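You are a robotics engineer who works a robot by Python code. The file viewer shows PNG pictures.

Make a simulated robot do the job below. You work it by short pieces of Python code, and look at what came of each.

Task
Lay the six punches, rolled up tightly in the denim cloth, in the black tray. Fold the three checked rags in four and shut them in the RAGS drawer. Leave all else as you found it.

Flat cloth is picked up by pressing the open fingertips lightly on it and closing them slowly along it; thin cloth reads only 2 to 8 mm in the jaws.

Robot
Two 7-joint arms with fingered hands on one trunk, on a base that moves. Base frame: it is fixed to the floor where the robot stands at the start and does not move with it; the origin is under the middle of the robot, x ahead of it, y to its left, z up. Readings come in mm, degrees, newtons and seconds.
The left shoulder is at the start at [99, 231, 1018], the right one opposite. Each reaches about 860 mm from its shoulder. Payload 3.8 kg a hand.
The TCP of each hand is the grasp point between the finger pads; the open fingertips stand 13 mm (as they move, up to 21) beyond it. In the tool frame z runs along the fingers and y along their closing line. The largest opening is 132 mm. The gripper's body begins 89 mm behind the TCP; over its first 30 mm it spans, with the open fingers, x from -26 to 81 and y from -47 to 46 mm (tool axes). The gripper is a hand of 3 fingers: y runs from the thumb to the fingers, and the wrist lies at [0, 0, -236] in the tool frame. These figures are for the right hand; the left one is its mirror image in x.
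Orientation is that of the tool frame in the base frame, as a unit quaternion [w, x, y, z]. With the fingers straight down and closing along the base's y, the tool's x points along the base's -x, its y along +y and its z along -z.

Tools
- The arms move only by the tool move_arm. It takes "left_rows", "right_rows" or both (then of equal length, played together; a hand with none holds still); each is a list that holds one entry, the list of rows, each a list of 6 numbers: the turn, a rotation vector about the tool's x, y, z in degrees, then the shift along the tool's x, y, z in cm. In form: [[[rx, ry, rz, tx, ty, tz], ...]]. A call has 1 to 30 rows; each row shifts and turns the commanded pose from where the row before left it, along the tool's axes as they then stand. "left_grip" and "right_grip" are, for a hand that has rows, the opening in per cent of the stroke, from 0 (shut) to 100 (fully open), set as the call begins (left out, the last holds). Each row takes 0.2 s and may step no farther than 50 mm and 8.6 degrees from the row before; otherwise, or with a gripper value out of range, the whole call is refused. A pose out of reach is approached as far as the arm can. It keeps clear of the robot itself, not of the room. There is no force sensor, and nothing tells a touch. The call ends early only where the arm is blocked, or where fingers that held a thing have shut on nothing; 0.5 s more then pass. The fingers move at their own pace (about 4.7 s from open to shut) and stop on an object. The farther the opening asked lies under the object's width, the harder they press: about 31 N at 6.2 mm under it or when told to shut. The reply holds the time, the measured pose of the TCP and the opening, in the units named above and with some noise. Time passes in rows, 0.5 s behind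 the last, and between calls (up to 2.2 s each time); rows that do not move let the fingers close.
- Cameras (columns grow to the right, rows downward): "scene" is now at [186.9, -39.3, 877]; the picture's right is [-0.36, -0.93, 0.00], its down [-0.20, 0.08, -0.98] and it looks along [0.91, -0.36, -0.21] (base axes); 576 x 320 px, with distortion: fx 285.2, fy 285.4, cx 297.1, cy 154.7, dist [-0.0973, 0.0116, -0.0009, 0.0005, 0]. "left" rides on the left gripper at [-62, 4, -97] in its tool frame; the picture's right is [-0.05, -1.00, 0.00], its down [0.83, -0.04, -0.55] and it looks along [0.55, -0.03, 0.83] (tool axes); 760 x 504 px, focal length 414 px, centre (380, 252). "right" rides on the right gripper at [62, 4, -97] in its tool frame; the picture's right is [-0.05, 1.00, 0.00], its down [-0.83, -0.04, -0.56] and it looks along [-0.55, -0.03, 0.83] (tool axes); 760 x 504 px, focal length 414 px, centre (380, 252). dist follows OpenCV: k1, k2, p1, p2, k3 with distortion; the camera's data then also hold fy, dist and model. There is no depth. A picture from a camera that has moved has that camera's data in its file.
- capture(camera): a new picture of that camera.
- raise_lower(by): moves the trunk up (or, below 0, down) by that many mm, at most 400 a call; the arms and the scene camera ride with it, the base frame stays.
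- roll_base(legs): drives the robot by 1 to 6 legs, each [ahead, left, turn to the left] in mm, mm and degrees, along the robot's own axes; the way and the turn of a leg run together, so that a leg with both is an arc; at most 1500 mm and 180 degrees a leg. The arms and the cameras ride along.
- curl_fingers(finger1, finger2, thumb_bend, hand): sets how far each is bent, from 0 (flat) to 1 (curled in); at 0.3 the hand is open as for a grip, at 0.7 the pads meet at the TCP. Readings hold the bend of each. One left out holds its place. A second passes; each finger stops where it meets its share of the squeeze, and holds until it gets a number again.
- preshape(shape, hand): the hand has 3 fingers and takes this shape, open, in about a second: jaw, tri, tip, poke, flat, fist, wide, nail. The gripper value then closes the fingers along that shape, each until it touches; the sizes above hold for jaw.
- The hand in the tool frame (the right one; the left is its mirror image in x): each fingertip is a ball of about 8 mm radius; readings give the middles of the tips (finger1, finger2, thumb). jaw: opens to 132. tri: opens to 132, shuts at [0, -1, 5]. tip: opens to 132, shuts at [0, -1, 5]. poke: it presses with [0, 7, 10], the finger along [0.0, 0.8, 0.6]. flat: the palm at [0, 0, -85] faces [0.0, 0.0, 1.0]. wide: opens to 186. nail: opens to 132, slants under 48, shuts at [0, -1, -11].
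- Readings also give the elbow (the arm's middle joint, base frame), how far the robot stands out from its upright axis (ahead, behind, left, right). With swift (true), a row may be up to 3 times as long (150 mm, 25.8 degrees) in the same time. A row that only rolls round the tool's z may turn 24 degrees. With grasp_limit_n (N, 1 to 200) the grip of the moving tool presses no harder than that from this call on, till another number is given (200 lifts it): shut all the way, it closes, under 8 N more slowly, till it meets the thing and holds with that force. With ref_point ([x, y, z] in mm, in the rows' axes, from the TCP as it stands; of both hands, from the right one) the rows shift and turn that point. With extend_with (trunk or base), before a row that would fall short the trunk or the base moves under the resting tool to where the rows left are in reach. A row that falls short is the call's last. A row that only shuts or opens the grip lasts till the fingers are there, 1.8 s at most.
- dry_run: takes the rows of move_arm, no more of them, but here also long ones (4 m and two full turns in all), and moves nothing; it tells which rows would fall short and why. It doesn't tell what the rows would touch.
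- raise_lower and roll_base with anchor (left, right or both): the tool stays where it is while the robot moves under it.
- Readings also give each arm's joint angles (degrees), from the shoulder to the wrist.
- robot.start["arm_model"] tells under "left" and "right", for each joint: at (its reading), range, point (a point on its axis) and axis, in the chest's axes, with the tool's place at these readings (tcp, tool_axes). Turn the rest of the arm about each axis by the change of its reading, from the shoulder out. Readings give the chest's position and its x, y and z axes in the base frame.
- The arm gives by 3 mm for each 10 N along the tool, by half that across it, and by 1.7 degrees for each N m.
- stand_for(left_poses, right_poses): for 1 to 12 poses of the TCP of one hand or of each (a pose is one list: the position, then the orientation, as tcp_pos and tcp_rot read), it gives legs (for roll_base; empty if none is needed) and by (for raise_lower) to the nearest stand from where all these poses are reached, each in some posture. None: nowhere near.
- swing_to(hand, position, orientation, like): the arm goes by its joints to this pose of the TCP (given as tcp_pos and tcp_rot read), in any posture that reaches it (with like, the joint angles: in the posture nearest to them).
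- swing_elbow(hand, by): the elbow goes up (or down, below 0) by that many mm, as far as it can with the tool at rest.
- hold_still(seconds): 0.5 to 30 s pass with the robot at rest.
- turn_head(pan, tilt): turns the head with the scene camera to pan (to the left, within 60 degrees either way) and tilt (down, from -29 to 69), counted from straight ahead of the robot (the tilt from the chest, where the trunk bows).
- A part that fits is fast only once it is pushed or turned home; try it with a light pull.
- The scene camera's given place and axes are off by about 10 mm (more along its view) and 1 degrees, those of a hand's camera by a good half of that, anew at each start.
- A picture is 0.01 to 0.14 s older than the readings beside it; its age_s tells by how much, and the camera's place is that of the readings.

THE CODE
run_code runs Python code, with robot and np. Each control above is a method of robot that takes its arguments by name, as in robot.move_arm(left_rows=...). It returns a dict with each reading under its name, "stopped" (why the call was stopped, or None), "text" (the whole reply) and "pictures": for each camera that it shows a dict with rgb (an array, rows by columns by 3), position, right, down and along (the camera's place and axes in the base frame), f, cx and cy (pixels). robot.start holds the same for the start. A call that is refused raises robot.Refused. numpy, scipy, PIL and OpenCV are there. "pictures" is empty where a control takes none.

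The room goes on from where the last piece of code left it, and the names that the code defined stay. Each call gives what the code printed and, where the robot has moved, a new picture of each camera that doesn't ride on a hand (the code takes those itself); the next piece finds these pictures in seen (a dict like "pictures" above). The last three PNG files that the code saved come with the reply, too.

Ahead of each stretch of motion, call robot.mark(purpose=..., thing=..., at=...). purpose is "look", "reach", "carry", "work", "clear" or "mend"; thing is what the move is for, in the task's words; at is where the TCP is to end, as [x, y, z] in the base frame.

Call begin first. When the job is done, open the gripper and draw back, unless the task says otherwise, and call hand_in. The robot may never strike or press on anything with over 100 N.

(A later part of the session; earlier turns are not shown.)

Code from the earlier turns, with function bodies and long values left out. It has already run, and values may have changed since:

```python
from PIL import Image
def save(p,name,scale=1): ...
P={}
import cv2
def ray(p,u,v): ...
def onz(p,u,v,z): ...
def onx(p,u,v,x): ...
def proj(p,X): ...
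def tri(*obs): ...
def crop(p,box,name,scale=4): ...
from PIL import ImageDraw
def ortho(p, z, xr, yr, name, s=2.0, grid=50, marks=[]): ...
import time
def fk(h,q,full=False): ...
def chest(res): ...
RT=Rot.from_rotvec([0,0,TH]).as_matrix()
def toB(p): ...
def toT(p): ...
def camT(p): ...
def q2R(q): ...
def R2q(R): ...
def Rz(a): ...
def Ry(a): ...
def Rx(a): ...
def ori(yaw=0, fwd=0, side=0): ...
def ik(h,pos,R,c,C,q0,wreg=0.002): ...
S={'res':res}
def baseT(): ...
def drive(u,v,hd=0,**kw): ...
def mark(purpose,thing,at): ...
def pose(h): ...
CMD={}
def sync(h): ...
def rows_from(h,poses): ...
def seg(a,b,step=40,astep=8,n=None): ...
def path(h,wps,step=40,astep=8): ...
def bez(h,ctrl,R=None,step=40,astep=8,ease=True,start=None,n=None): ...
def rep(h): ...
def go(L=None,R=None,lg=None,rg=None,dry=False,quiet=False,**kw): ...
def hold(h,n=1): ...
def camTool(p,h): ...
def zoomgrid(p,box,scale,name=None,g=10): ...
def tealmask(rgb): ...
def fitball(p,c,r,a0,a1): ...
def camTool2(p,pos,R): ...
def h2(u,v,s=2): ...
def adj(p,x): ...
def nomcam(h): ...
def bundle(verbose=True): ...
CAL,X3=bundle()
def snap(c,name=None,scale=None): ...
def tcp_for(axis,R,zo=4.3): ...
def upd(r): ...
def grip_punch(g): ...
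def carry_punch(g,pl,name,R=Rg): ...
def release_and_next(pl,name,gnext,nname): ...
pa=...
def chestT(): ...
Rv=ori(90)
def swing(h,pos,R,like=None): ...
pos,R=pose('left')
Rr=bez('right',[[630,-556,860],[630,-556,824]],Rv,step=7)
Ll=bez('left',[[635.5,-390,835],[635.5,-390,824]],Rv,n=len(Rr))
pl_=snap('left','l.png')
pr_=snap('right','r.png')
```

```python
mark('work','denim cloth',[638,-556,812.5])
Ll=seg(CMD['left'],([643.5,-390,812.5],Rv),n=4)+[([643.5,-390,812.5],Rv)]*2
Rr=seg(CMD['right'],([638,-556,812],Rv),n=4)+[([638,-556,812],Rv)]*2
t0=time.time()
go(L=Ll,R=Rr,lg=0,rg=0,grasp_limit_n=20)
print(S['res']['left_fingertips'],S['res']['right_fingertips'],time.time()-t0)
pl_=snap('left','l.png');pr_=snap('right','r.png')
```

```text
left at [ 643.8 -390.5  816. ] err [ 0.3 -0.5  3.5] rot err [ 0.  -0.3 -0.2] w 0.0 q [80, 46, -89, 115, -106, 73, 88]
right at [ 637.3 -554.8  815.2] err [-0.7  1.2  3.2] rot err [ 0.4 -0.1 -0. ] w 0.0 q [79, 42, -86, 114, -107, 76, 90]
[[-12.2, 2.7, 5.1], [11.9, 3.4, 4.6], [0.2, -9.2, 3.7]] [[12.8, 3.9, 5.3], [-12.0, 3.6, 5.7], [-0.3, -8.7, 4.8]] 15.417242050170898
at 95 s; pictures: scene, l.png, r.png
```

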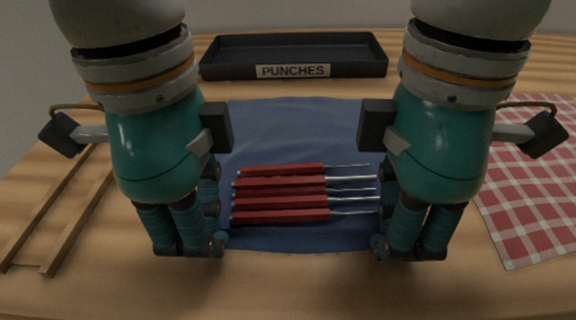

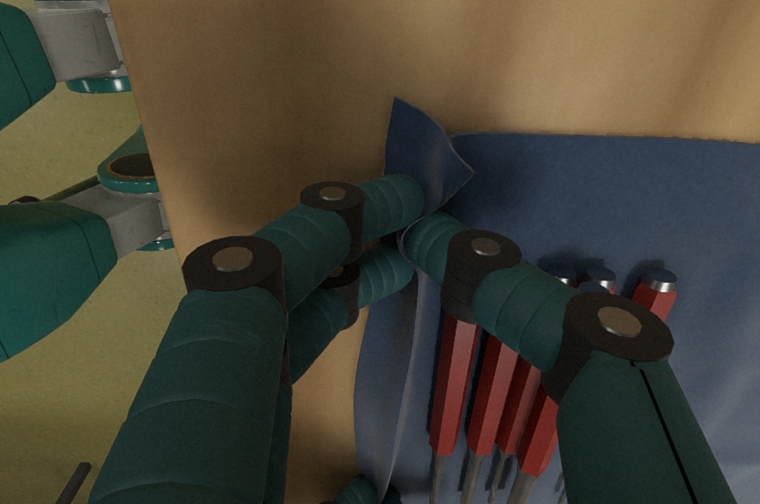

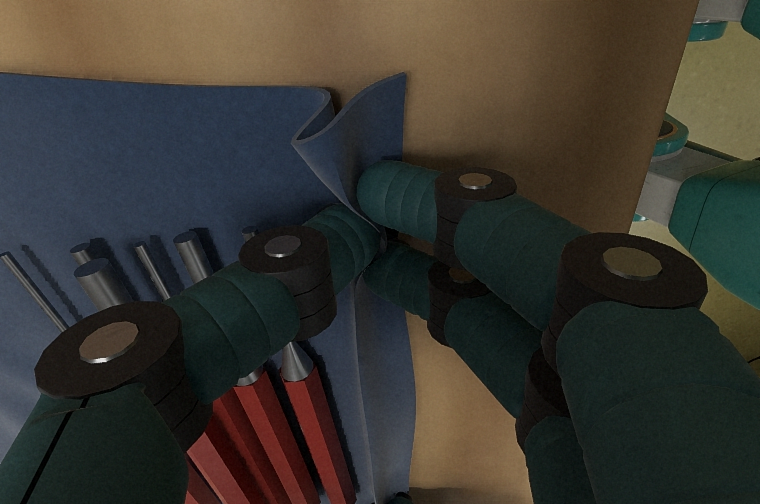

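```python
def both(wps,step=8,RL=None,RR=None,dl=(0,0,0),dr=(0,0,0),vl=None,vr=None,**kw):
    vl=CMD['left'][0][1] if vl is None else vl; vr=CMD['right'][0][1] if vr is None else vr
    Ll=[];Rr=[];a=CMD['left'];b=CMD['right']
    for w in wps:
        Rl=ori(90,w[2]) if len(w)>2 else a[1]; Rr_=ori(90,w[2]) if len(w)>2 else b[1]
        ta=(np.array([w[0],vl,w[1]])+dl,Rl); tb=(np.array([w[0],vr,w[1]])+dr,Rr_)
        n=max(len(seg(a,ta,step,6)),len(seg(b,tb,step,6)))
        Ll+=seg(a,ta,n=n);Rr+=seg(b,tb,n=n);a=ta;b=tb
    return go(L=Ll,R=Rr,**kw)
mark('work','denim cloth',[692,-556,858])
both([(646,822),(658,838),(675,850),(695,859)],step=8,dr=(-4,0,0))
def look(tag=''):
    global pl_,pr_,ps_
    pl_=snap('left','l.png');pr_=snap('right','r.png');ps_=snap('scene','s.png')
look()
```

```text
left at [ 694.8 -390.6  858.9] err [-0.2 -0.6 -0.1] rot err [-0.1  0.1 -0.2] w 0.0 q [84, 46, -84, 107, -98, 76, 79]
right at [ 691.3 -555.8  859.2] err [0.3 0.2 0.2] rot err [ 0.2  0.2 -0.2] w 0.0 q [84, 43, -83, 106, -98, 78, 81]
at 98 s; pictures: scene, l.png, r.png, s.png
```

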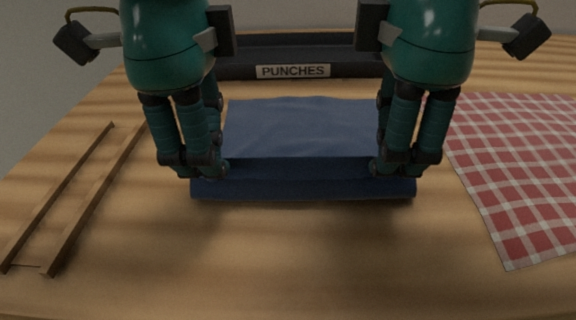

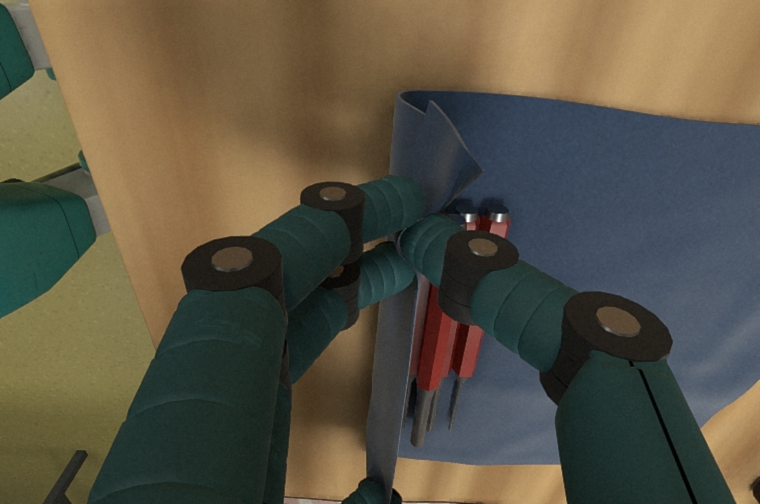

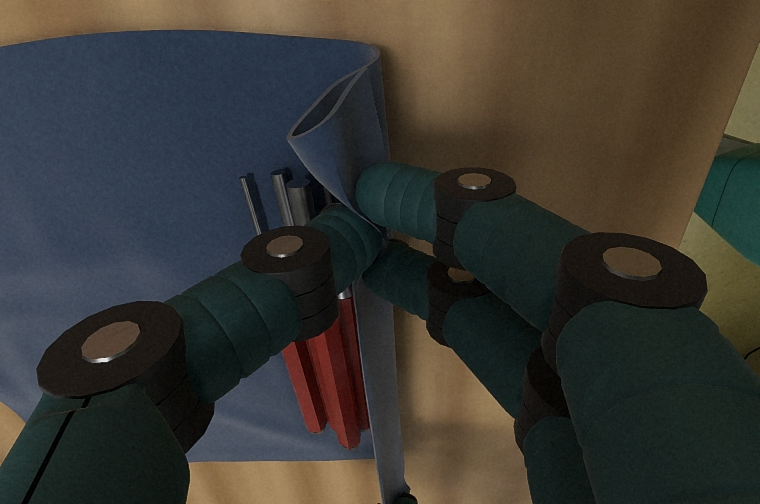

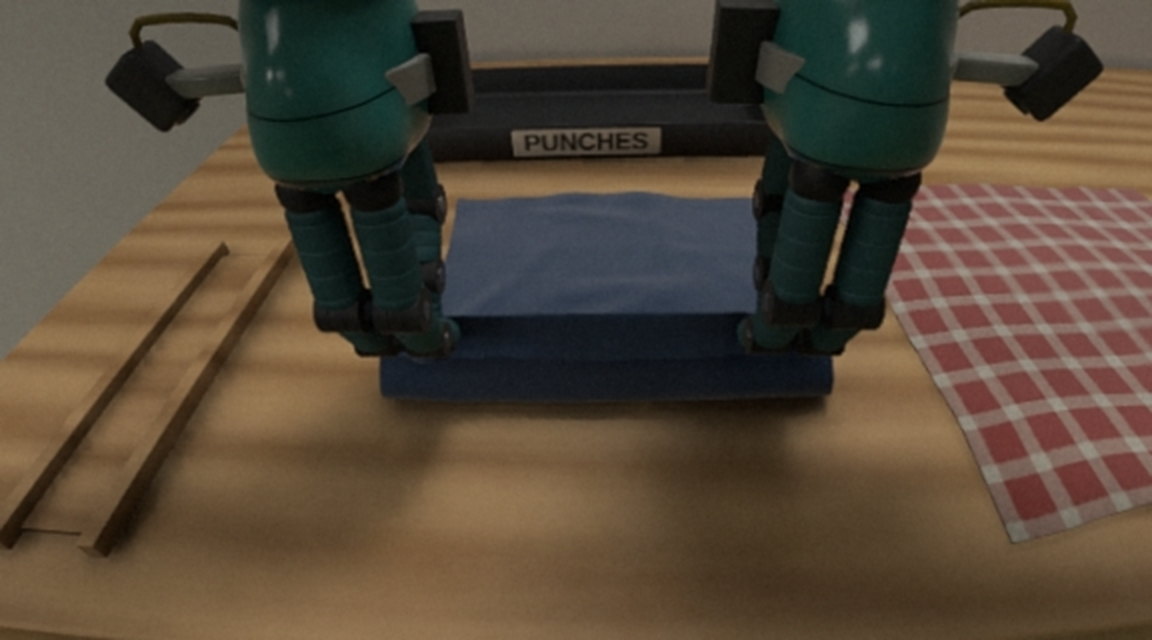

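```python
mark('work','denim cloth',[747,-556,842])
both([(712,859),(728,854),(742,847),(750,841)],step=7,dr=(-4,0,0))
look()
```

```text
left at [ 749.2 -390.8  841.5] err [-0.8 -0.8  0.5] rot err [-0.2 -0.  -0.2] w 0.0 q [83, 42, -84, 93, -96, 75, 69]
right at [ 746.1 -555.4  841.2] err [0.1 0.6 0.2] rot err [ 0.2  0.2 -0. ] w 0.0 q [83, 39, -83, 92, -97, 76, 71]
at 101 s; pictures: scene, l.png, r.png, s.png
```

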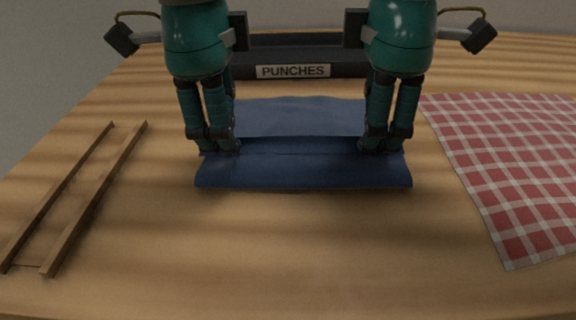

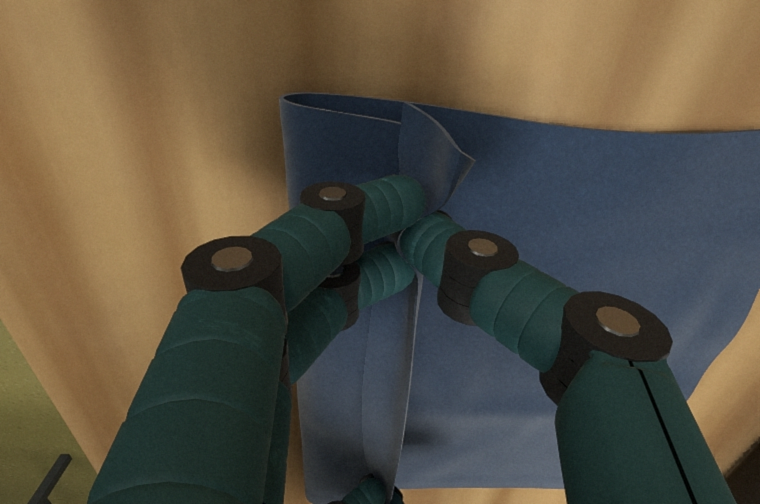

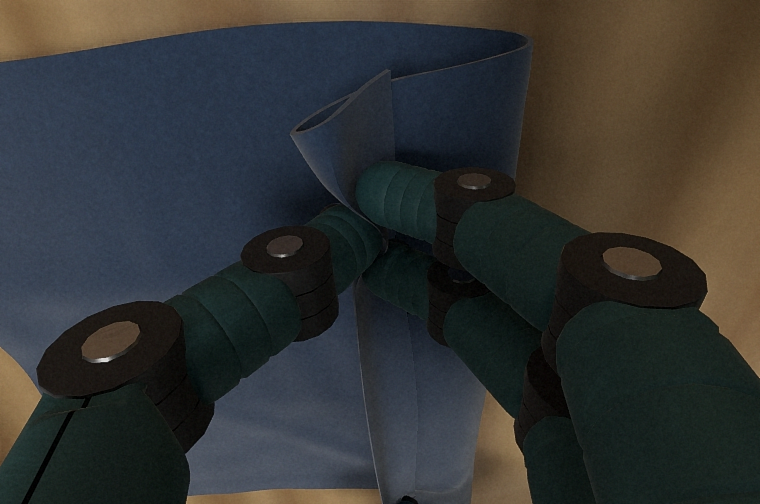

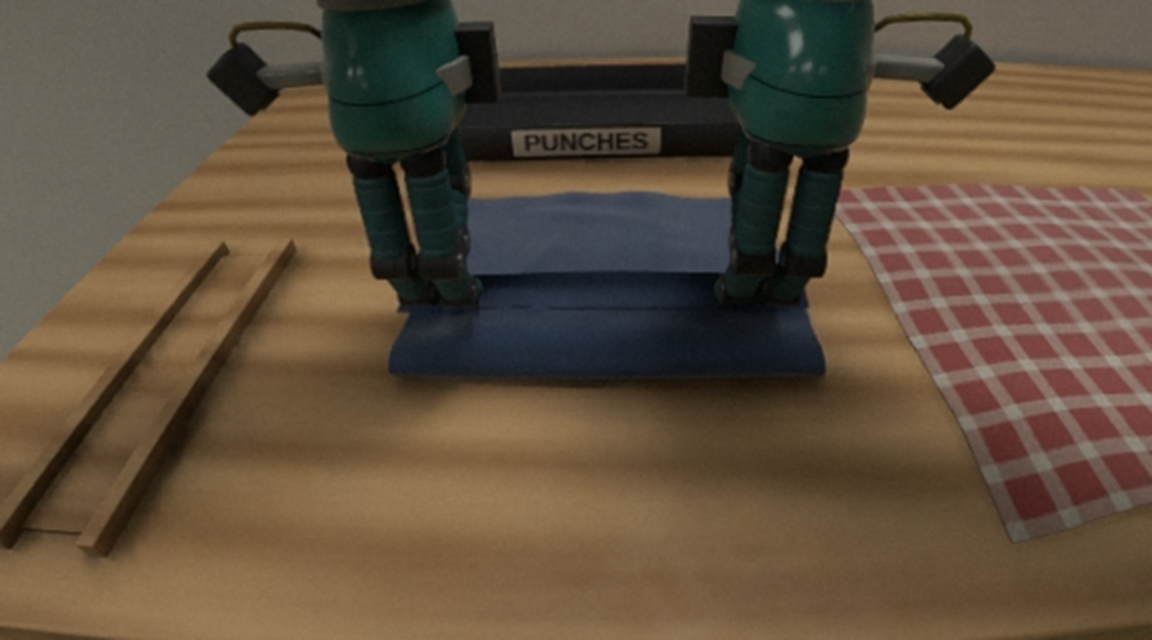

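```python
print(onz(pl_,281,98,812),onz(pr_,531,40,812),onz(pl_,303,490,812),onz(pr_,487,390,812))
print('fold scene',[onz(ps_,*h2(u,v),808) for u,v in [(392,375),(500,377),(600,377),(700,375),(823,375)]])
print('far',[onz(ps_,*h2(u,v),801) for u,v in [(480,198),(600,193),(720,198)]])
print('apex',tri((pl_,474,160),(ps_,*h2(412,262))), onz(pl_,474,160,848),onz(pr_,290,133,848))
zoomgrid(pl_,(260,70,560,270),4,'a.png');zoomgrid(pr_,(260,0,560,200),4,'b.png')
```

```text
[ 710.2 -358.8  812. ] [ 703.8 -597.2  812. ] [ 704.1 -593.7  812. ] [ 703.3 -462.5  812. ]
fold scene [array([ 706.1, -362.3,  808. ]), array([ 704.3, -422.7,  808. ]), array([ 703.7, -476.9,  808. ]), array([ 704.2, -530.8,  808. ]), array([ 702.7, -597.8,  808. ])]
far [array([ 907.5, -378.7,  801. ]), array([ 912. , -477.5,  801. ]), array([ 901.7, -574.7,  801. ])]
apex (array([ 766.1, -365.7,  840. ]), [0.8, 0.8]) [ 763.5 -362.   848. ] [ 759.6 -588.1  848. ]
at 101 s; pictures: a.png, b.png
```

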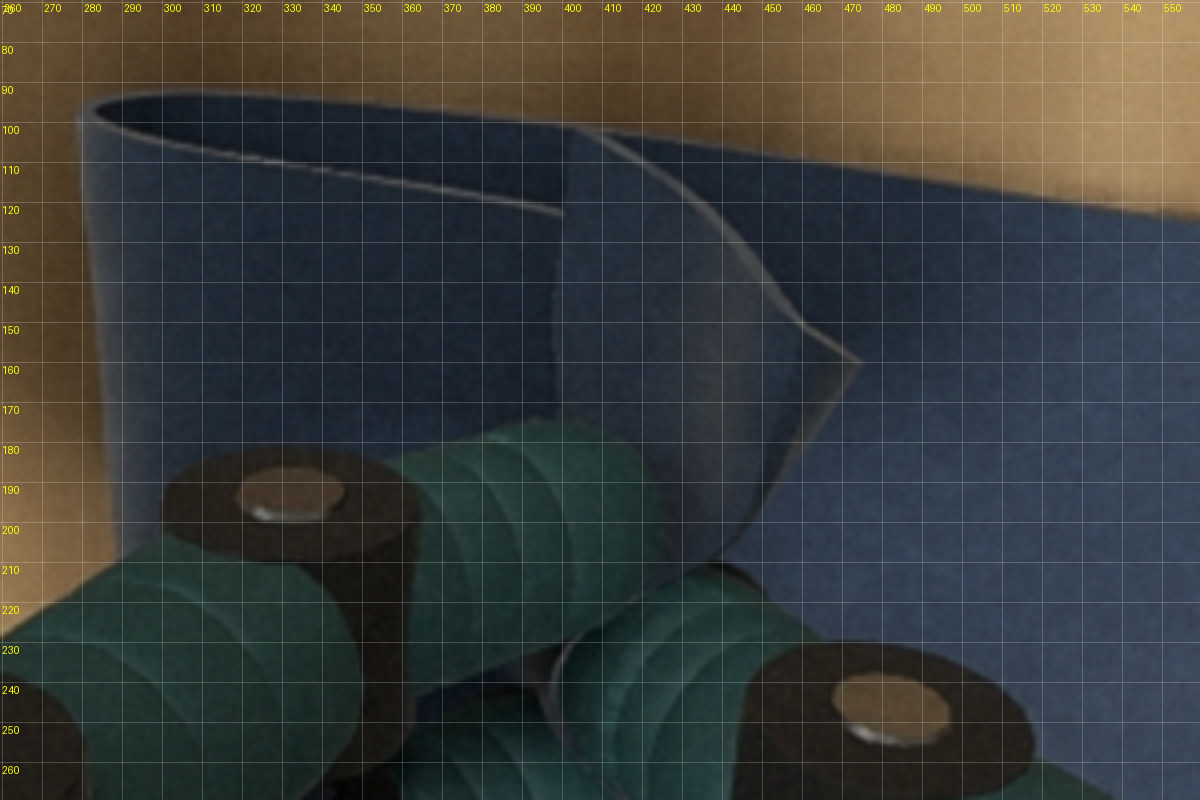

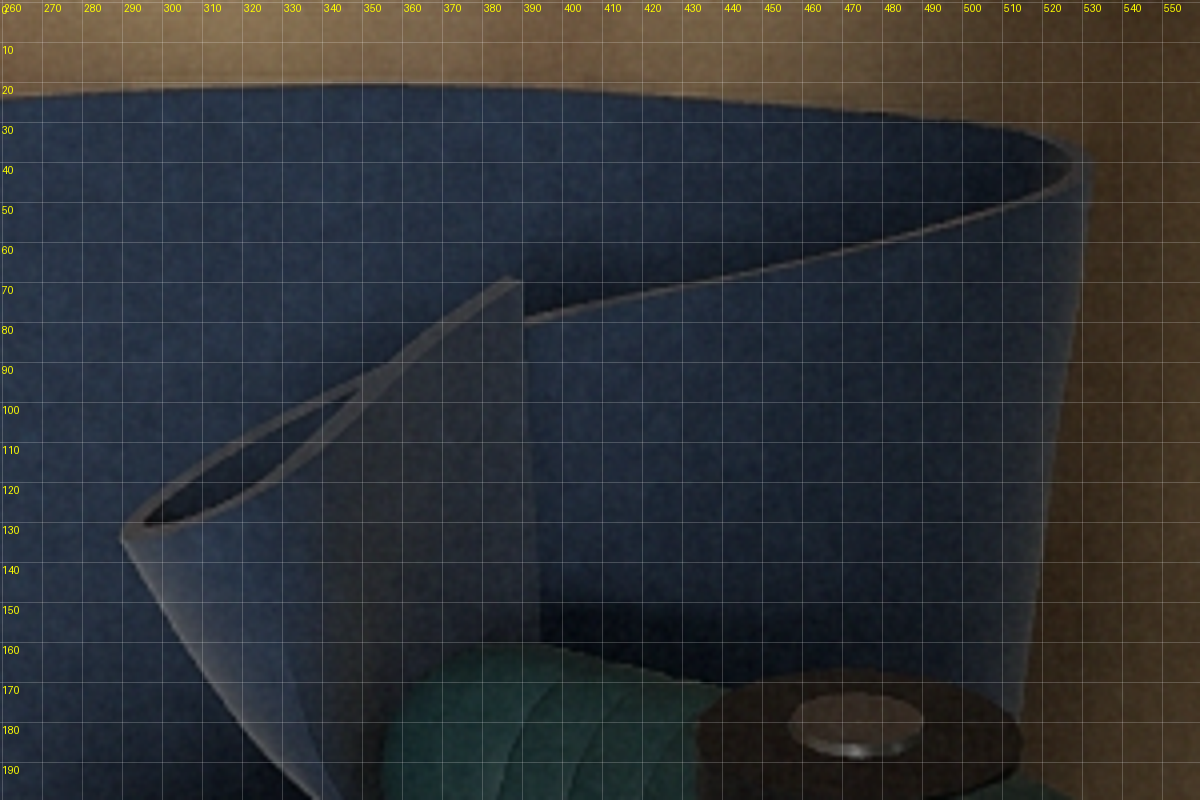

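```python
mark('clear','denim cloth',[745,-400,880])
p0=CMD['left'][0]
go(L=[(p0+[2,0,0],Rv),(p0+[5,0,0],Rv),(p0+[9,0,2],Rv),(p0+[14,0,6],Rv),(p0+[17,0,14],Rv),(p0+[15,0,24],Rv),(p0+[8,-3,33],Rv),(p0+[-3,-8,38],Rv)],lg=62)
look()
```

```text
left at [ 747.6 -397.4  879.2] err [0.6 0.6 0.2] rot err [-0.1 -0.1 -0. ] w 61.9 q [87, 43, -83, 95, -93, 77, 70]
at 103 s; pictures: scene, l.png, r.png, s.png
```

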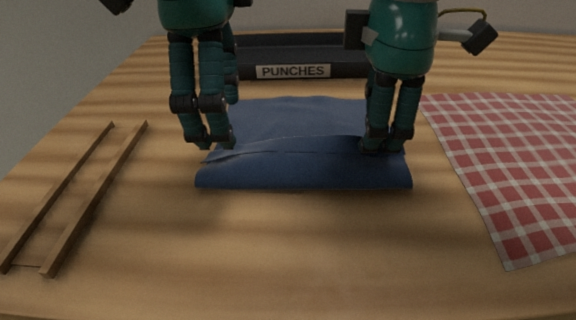

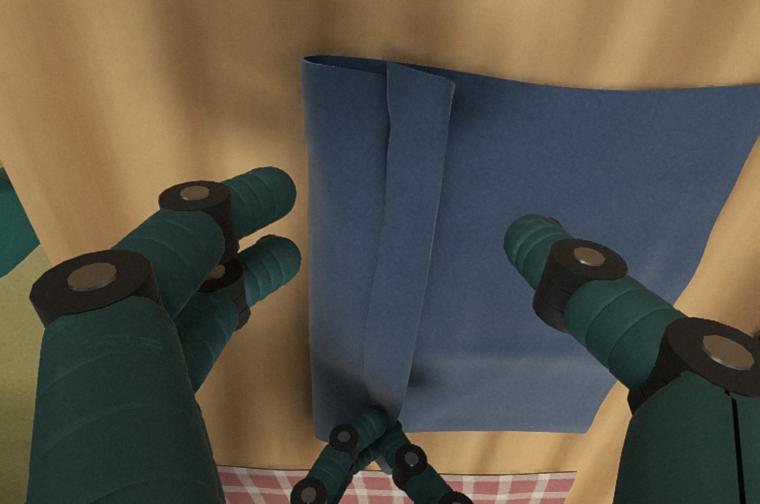

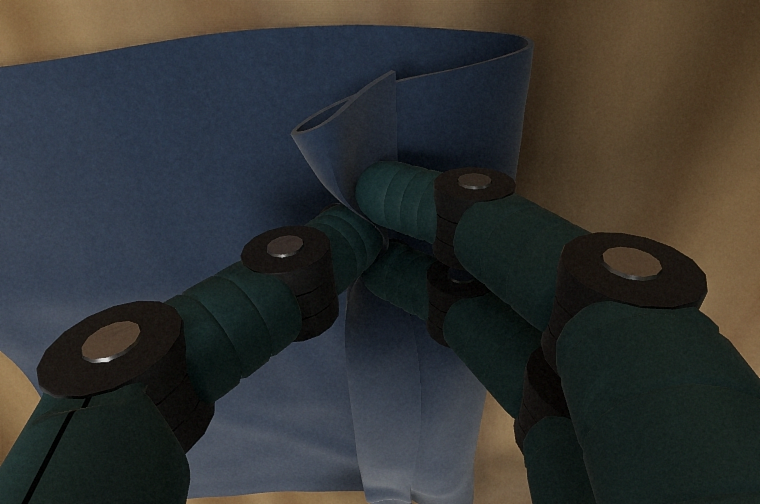

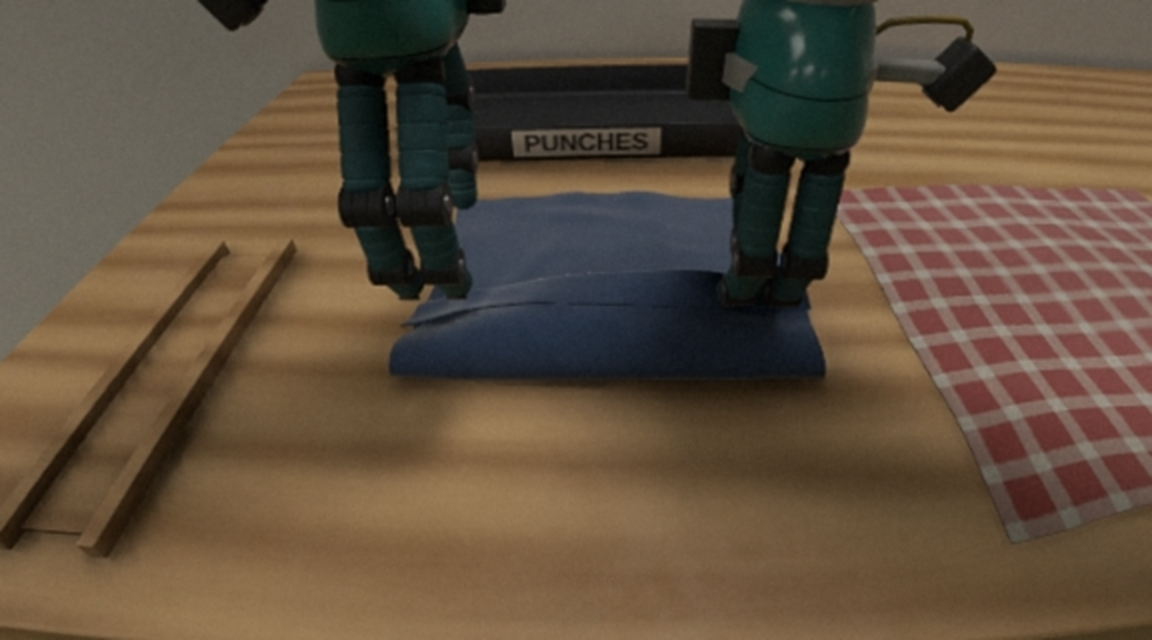

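```python
mark('clear','denim cloth',[745,-565,880])
p0=CMD['right'][0]
go(R=[(p0+[2,0,-1],Rv),(p0+[5,0,-2],Rv),(p0+[9,0,0],Rv),(p0+[14,0,6],Rv),(p0+[17,0,14],Rv),(p0+[15,0,24],Rv),(p0+[8,-3,33],Rv),(p0+[-3,-8,38],Rv)],rg=62)
look()
```

```text
right at [ 743.9 -564.8  879.1] err [ 0.9 -0.8  0.1] rot err [ 0.1  0.1 -0.3] w 61.9 q [86, 42, -81, 95, -94, 79, 71]
at 105 s; pictures: scene, l.png, r.png, s.png
```

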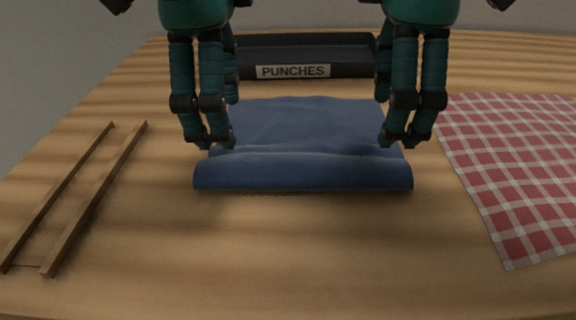

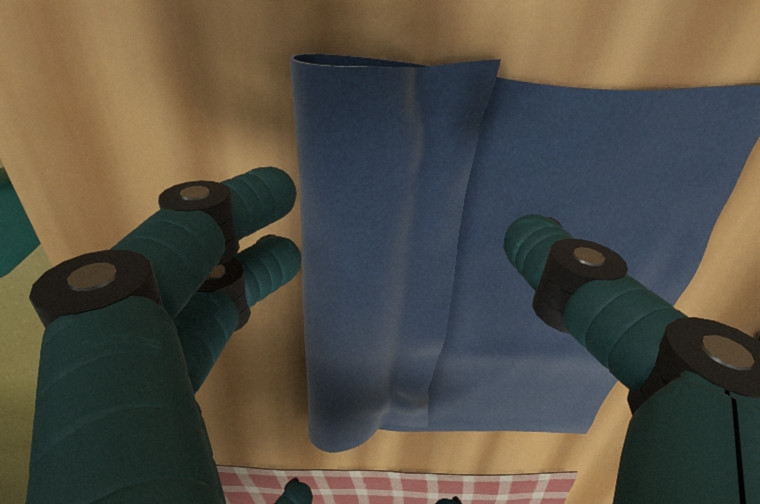

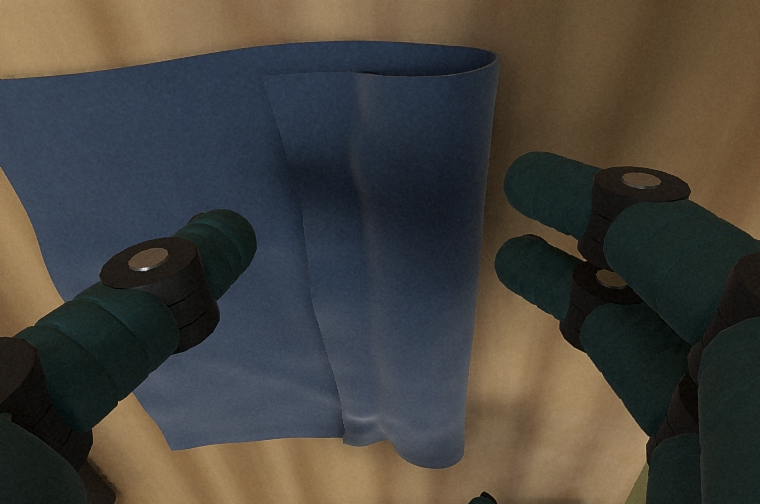

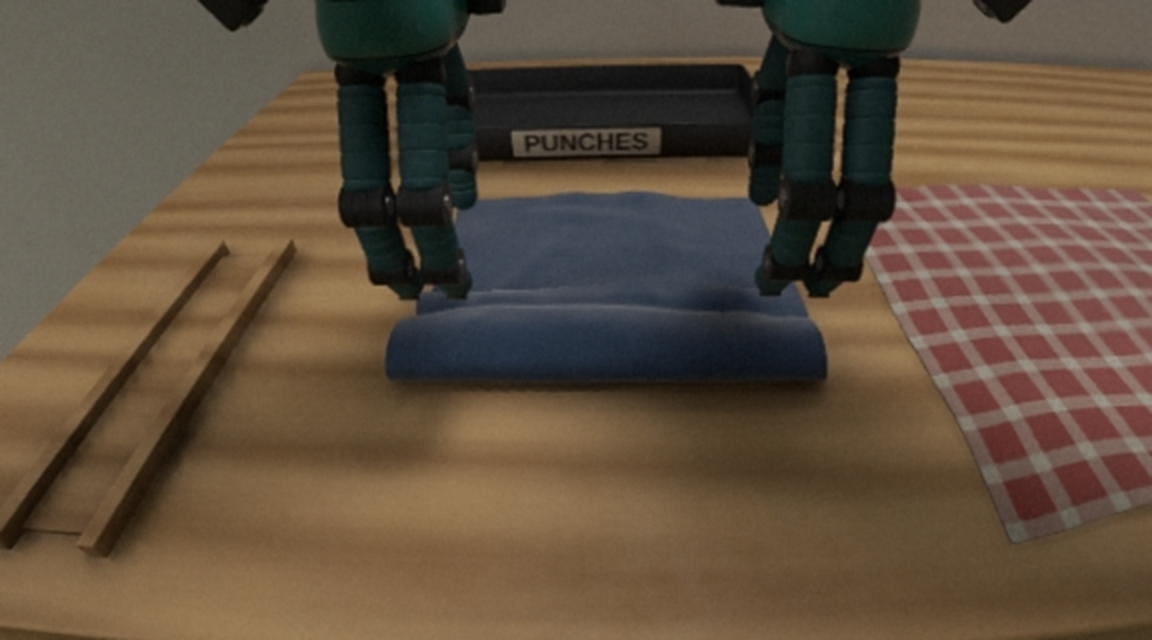

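```python
print('edge L',[onz(pl_,u,v,803) for u,v in [(500,59),(478,130),(462,210),(452,300),(430,385),(428,427)]])
print('cusp L',[onz(pl_,u,v,805) for u,v in [(428,66),(420,130),(412,210),(403,300),(392,385),(383,428)]])
print('rear L',[onz(pl_,u,v,812) for u,v in [(291,62),(298,150),(303,300),(307,430)]])
print('edge R',[onz(pr_,u,v,803) for u,v in [(263,76),(290,170),(305,230),(315,310),(340,390),(344,440)]])
print('rear R',[onz(pr_,u,v,812) for u,v in [(500,60),(488,200),(476,330),(465,450)]])
print(tri((pl_,335,452),(pr_,445,77)),tri((pl_,340,67),(pr_,440,469)))
print(tri((pl_,500,59),(pr_,344,443)),tri((pl_,428,427),(pr_,263,76)))
zoomgrid(pl_,(280,330,500,480),5,'a.png');zoomgrid(pr_,(300,350,500,490),5,'b.png');zoomgrid(ps_,(180,120,430,200),5,'c.png')
```

```text
edge L [array([ 785.7, -357.5,  803. ]), array([ 782.2, -385.7,  803. ]), array([ 781.5, -424.6,  803. ]), array([ 785., -481.,  803.]), array([ 781.2, -553.9,  803. ]), array([ 785.2, -599.8,  803. ])]
cusp L [array([ 757.5, -361.1,  805. ]), array([ 757. , -386.4,  805. ]), array([ 757.2, -424.8,  805. ]), array([ 757.4, -480.8,  805. ]), array([ 756.1, -552.8,  805. ]), array([ 752.8, -599.8,  805. ])]
rear L [array([ 705.2, -361.3,  812. ]), array([ 705.8, -395.4,  812. ]), array([ 703.6, -477.9,  812. ]), array([ 700.2, -594.6,  812. ])]
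edge R [array([ 783.4, -594.1,  803. ]), array([ 780. , -557.2,  803. ]), array([ 778.3, -528.1,  803. ]), array([ 780.7, -480.2,  803. ]), array([ 774.9, -416.1,  803. ]), array([ 777.9, -364.8,  803. ])]
rear R [array([ 699.3, -595.9,  812. ]), array([ 698.9, -543.2,  812. ]), array([ 698.8, -470.2,  812. ]), array([ 698.7, -363.8,  812. ])]
(array([ 720.3, -594.5,  827.2]), [0.6, 0.6]) (array([ 720.2, -360.6,  821.9]), [4.3, 4.3])
(array([ 782.4, -357.6,  801.6]), [3.6, 3.6]) (array([ 783.4, -594.6,  806.2]), [0.9, 0.9])
at 105 s; pictures: a.png, b.png, c.png
```

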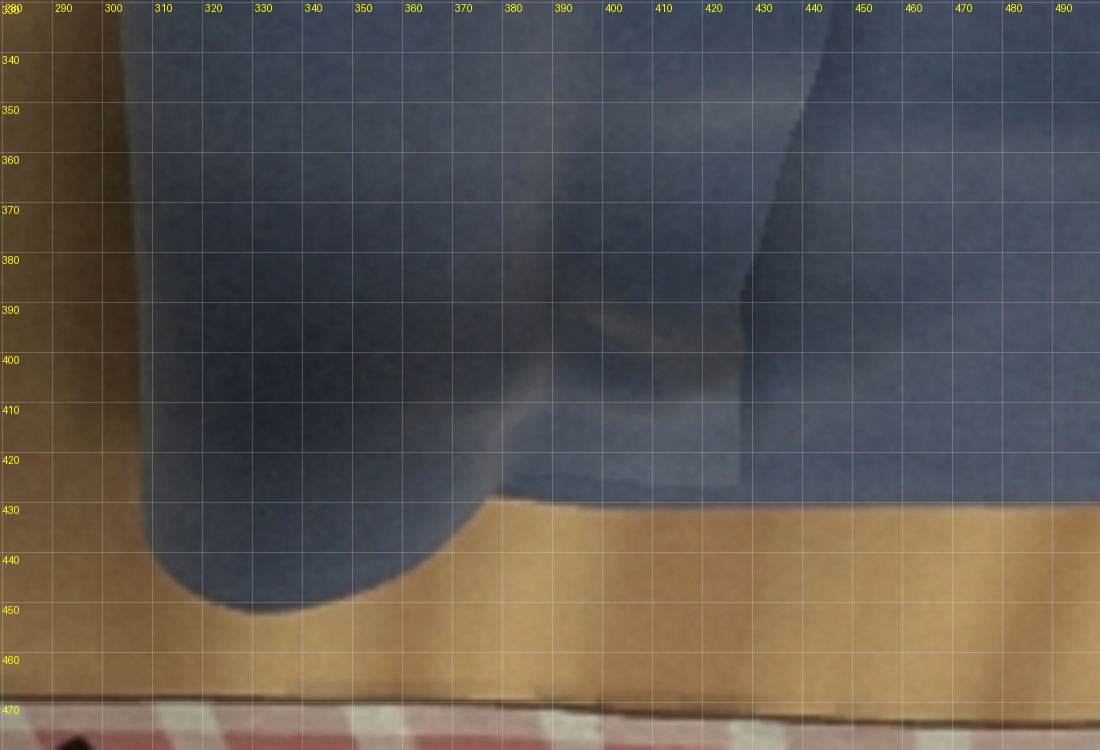

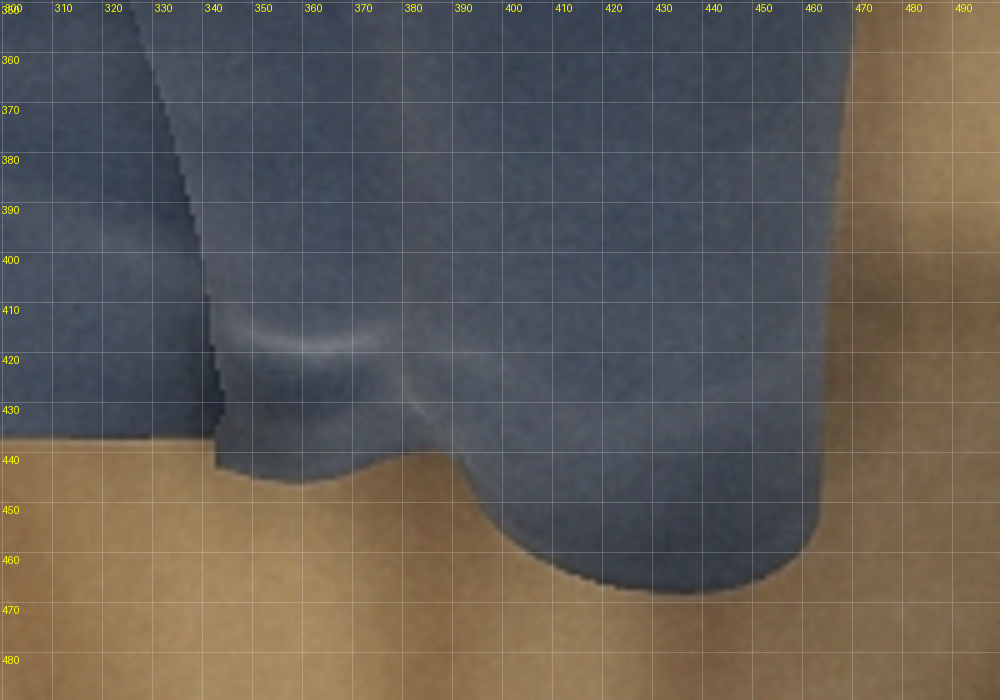

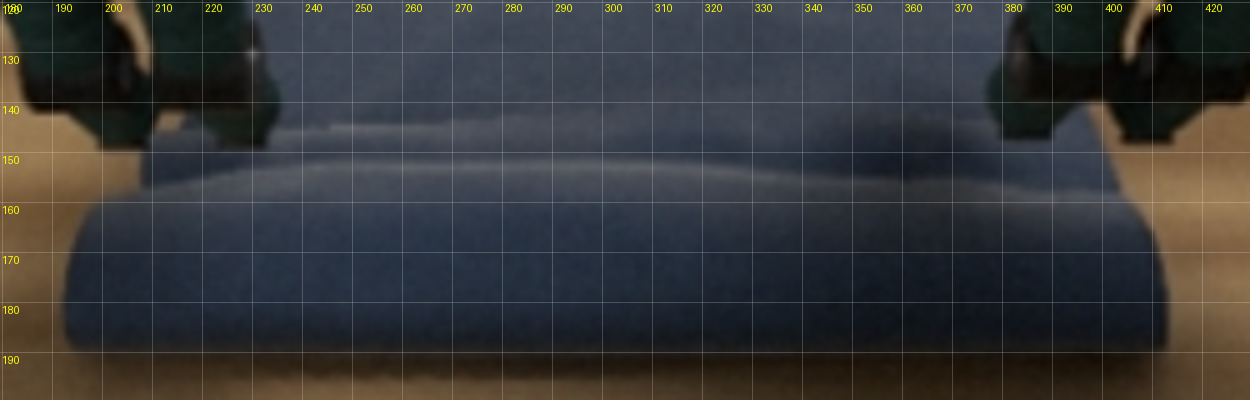

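```python
print(S['res']['left_fingertips'],S['res']['left_width'])
c,C=chestT()
ql=np.array(S['res']['left_joint angles']);qr=np.array(S['res']['right_joint angles'])
for du in (0,50,80):
    print('du',du)
    for pos,f in (([735,-456,818],0),([750,-456,830],-32),([820,-456,830],-24),([900,-456,840],20),([925,-456,818],0),([1060,-456,840],0),([1060,-456,840],25)):
        q,e=ik('left',pos,ori(90,f),c+[du,0,0],C,ql); print(pos,f,q.round(),round(e,1))
    q,e=ik('right',[770,-660,850],ori(90,0,45),c+[du,0,0],C,qr); print('R',q.round(),round(e,1))
# robot body front from the left camera picture l3
l3c=adj(P['l3'],CAL['left'])
for z in (450,800,1000): print(z,onz(l3c,300,172,z),onz(l3c,330,300,z))
```

```text
[[-12.7, 39.1, 5.7], [12.0, 39.2, 5.7], [0.1, -40.7, 4.2]] 61.9
du 0
[735, -456, 818] 0 [ 84.  31. -86.  88. -98.  74.  75.] 0.0
[750, -456, 830] -32 [ 84.   7. -76.  25. -78. 102.  34.] 0.1
[820, -456, 830] -24 [ 89.   3. -85.  11. -73.  95.  25.] 22.8
[900, -456, 840] 20 [  88.   24.  -88.   63. -107.   62.   64.] 0.0
[925, -456, 818] 0 [ 89.   3. -85.  11. -83.  73.  25.] 28.0
[1060, -456, 840] 0 [ 91.   7. -89.  11. -79.  65.  22.] 126.0
[1060, -456, 840] 25 [ 89.   4. -87.  11. -94.  48.  30.] 57.8
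R [ 49.  58. -50.  84. -66.  62.  17.] 0.0
du 50
[735, -456, 818] 0 [  83.   34.  -87.   99. -101.   74.   85.] 0.0
[750, -456, 830] -32 [ 81.  20. -79.  57. -74.  96.  51.] 0.0
[820, -456, 830] -24 [ 84.  13. -78.  38. -79.  95.  40.] 0.0
[900, -456, 840] 20 [  87.   29.  -88.   79. -113.   66.   75.] 0.0
[925, -456, 818] 0 [ 87.  11. -82.  32. -90.  76.  38.] 0.0
[1060, -456, 840] 0 [ 91.   6. -89.  11. -78.  68.  23.] 87.9
[1060, -456, 840] 25 [ 89.   2. -86.  11. -95.  52.  31.] 18.3
R [ 45.  65. -51.  97. -66.  56.  21.] 0.0
du 80
[735, -456, 818] 0 [  82.   34.  -87.  106. -104.   75.   90.] 0.0
[750, -456, 830] -32 [ 80.  24. -80.  68. -73.  93.  58.] 0.0
[820, -456, 830] -24 [ 83.  20. -79.  54. -78.  92.  49.] 0.0
[900, -456, 840] 20 [  86.   32.  -88.   87. -116.   68.   81.] 0.0
[925, -456, 818] 0 [ 86.  19. -83.  51. -91.  75.  49.] 0.0
[1060, -456, 840] 0 [ 91.   5. -88.  11. -79.  71.  23.] 65.3
[1060, -456, 840] 25 [  89.    9.  -87.   27. -100.   55.   42.] 0.1
R [ 43.  70. -53. 104. -66.  51.  22.] 0.0
450 [ 411.1 -389.9  450. ] [  35.7 -451.8  450. ]
800 [ 562.8 -453.1  800. ] [ 337.4 -490.3  800. ]
1000 [ 649.5 -489.3 1000. ] [ 509.8 -512.3 1000. ]
at 105 s; pictures: none, as the robot has not moved
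```

```python
mark('reach','denim cloth with punches',[734,-456,860])
drive(367,-482,0,anchor='both')
sync('left');sync('right');rep('left');rep('right')
Rr=bez('right',[[750,-620,885],[765,-665,855]],ori(90,0,45),step=25)
Ll=bez('left',[[742,-420,880],[733,-456,858]],Rv,n=len(Rr))
go(L=Ll,R=Rr,lg=66,rg=110)
upd(robot.turn_head(pan=0,tilt=48))
print(S['res']['left_fingertips'])
look()
```

```text
base [ 367.5 -482.3    0.2]
left at [ 746.1 -397.6  878.7] err [0. 0. 0.] rot err [0. 0. 0.] w 61.9 q [86, 47, -84, 113, -96, 77, 84]
right at [ 742.4 -564.3  877.6] err [0. 0. 0.] rot err [0. 0. 0.] w 61.9 q [85, 46, -82, 113, -97, 79, 85]
left at [ 733.4 -456.   858.7] err [0.4 0.  0.7] rot err [ 0.  0. -0.] w 65.5 q [86, 36, -85, 108, -99, 78, 90]
right at [ 765.  -665.7  855.6] err [-0.  -0.7  0.6] rot err [-0.1  0.1 -0.2] w 109.7 q [50, 74, -63, 104, -59, 47, 18]
[[-12.4, 40.8, 6.0], [12.4, 41.1, 6.2], [0.7, -41.8, 4.2]]
at 111 s; pictures: scene, l.png, r.png, s.png
```

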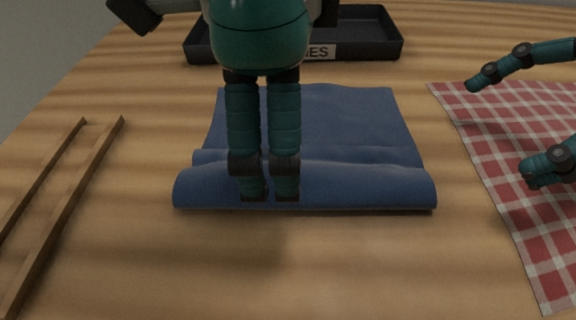

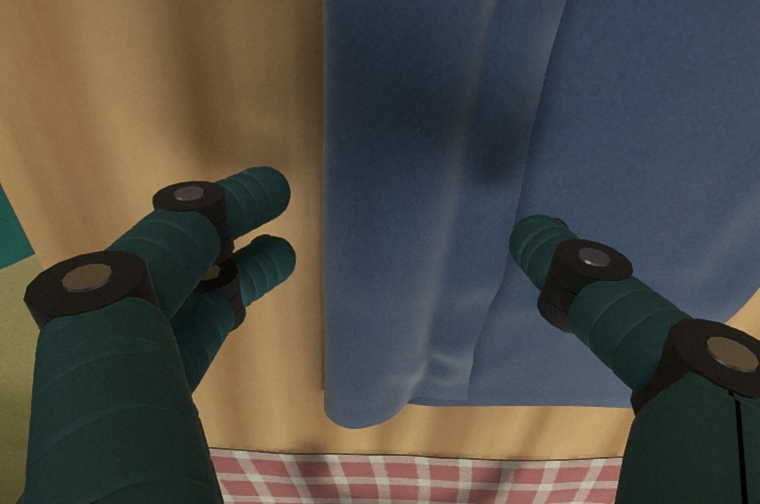

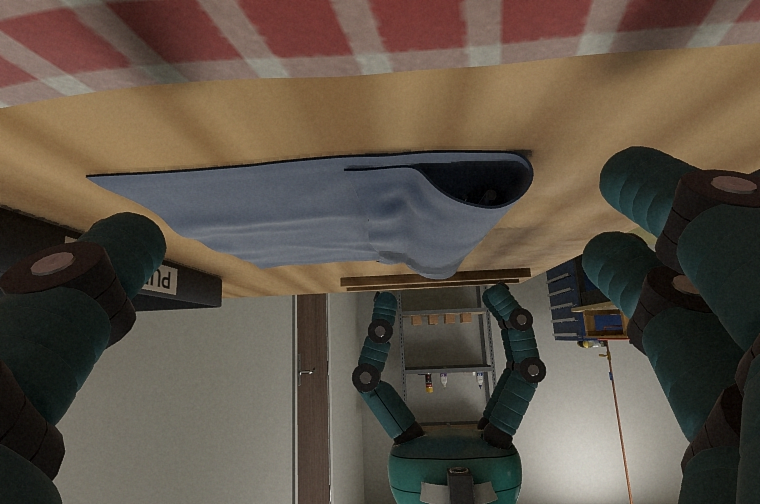

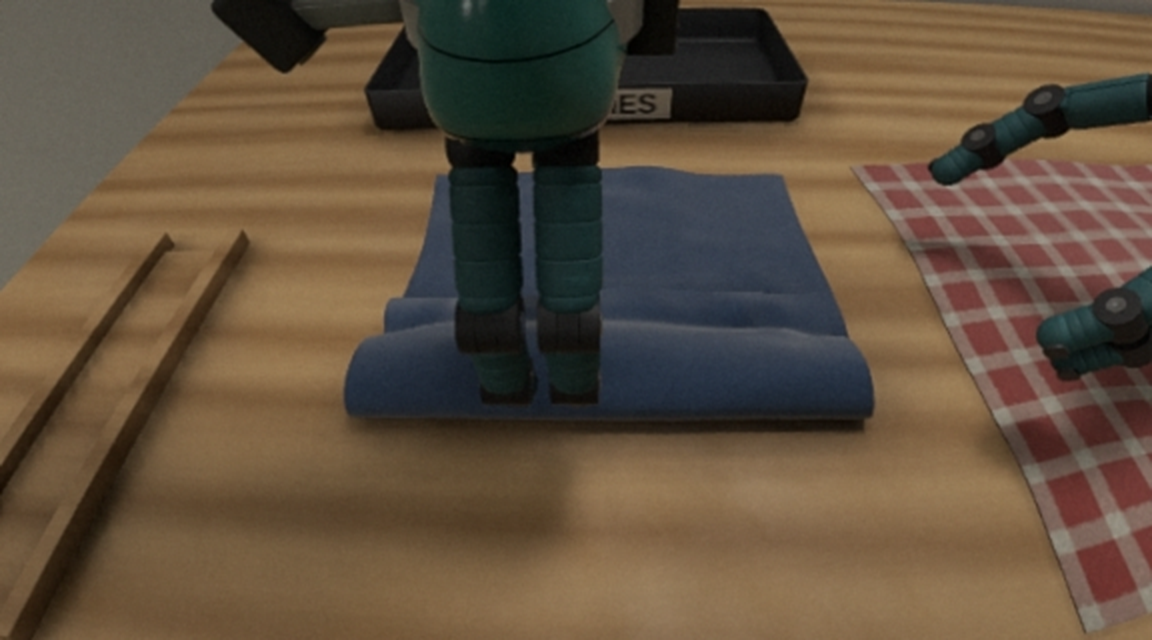

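```python
def side(p,v,ur,zr,name,s=6,grid=10,gain=1.0,marks=[]):
    us=np.arange(ur[0],ur[1],1/s); zs=np.arange(zr[1],zr[0],-1/s); Zg,U=np.meshgrid(zs,us,indexing='ij')
    uv=proj(p,np.stack([U.ravel(),np.full(U.size,v),Zg.ravel()],1)).reshape(U.shape+(2,)).astype(np.float32)
    im=cv2.remap(p['rgb'],uv[...,0],uv[...,1],cv2.INTER_CUBIC); im=(255*(im/255.)**(1/gain)).astype(np.uint8)
    im=Image.fromarray(im); d=ImageDraw.Draw(im,'RGBA')
    for u in np.arange(np.ceil(ur[0]/grid)*grid,ur[1],grid):
        X=(u-ur[0])*s; d.line([(X,0),(X,im.height)],fill=(255,255,255,50)); d.text((X+2,2),str(int(u)),fill=(255,255,0))
    for z in np.arange(np.ceil(zr[0]/grid)*grid,zr[1],grid):
        Y=(zr[1]-z)*s; d.line([(0,Y),(im.width,Y)],fill=(255,255,255,50)); d.text((2,Y-11),str(int(z)),fill=(255,255,0))
    if name: im.save(name)
    return im
def FT2pose(F,T,v):
    F=np.array(F,float);T=np.array(T,float); d=np.linalg.norm(F-T); w=d-17
    f=np.array([0,w/2+8.1,5.7]); t=np.array([0,-(w/2+8.9),4.3])
    ang=np.degrees(np.arctan2(F[1]-T[1],T[0]-F[0]))+np.degrees(np.arctan2(1.4,d))
    R=ori(90,-ang); pos=np.array([T[0],v,T[1]])-R@t
    return pos,R,w
def tips(h):
    pos,R=pose(h); return np.array([pos+R@np.array(t) for t in S['res'][h+'_fingertips']])
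def rolllook(ur=(680,880)):
    global pr_,ps_,pl_
    pr_=snap('right'); ps_=snap('scene'); pl_=snap('left','l.png')
    side(pr_,-597,ur,(785,900),'a.png',6,10,1.8); print(tips('left').round(1).tolist())
VR=-457
side(pr_,-597,(680,880),(785,900),'b.png',6,10,1.8)
pos,R,w=FT2pose((690,812.5),(773,811),VR)
mark('reach','denim cloth with punches',pos)
go(L=path('left',[(pos+[0,0,8],R,15),(pos,R,4)]),lg=w,grasp_limit_n=12)
pos,R,w=FT2pose((697,812.5),(773,811),VR)
mark('work','denim cloth with punches',FT2pose((711,831),(773,811),VR)[0])
go(L=[(pos,R)],lg=w); print(tips('left').round(1).tolist())
Ls=[FT2pose(F,(773,811),VR) for F in [(700.5,819),(705,825.5),(711,831)]]
go(L=[l[:2] for l in Ls],lg=Ls[-1][2])
rolllook()
```

```text
left at [ 731.1 -456.8  817.4] err [-0.1  0.2  0.6] rot err [ 0.1 -0.2 -0. ] w 65.3 q [82, 34, -87, 104, -101, 75, 88]
left at [ 734.9 -457.1  817.3] err [ 0.1 -0.1  0.5] rot err [ 0.1 -0.2 -0. ] w 56.4 q [82, 34, -87, 103, -101, 75, 87]
[[698.8, -445.3, 814.2], [699.3, -469.2, 814.0], [771.1, -456.6, 812.2]]
left at [ 743.2 -457.2  826.3] err [-0.1 -0.2  0.4] rot err [-0.1  0.1 -0.1] w 35.9 q [81, 30, -82, 84, -82, 83, 68]
[[718.0, -445.6, 830.0], [718.3, -469.1, 828.6], [765.1, -456.8, 815.8]]
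at 114 s; pictures: scene, b.png, l.png, a.png
```

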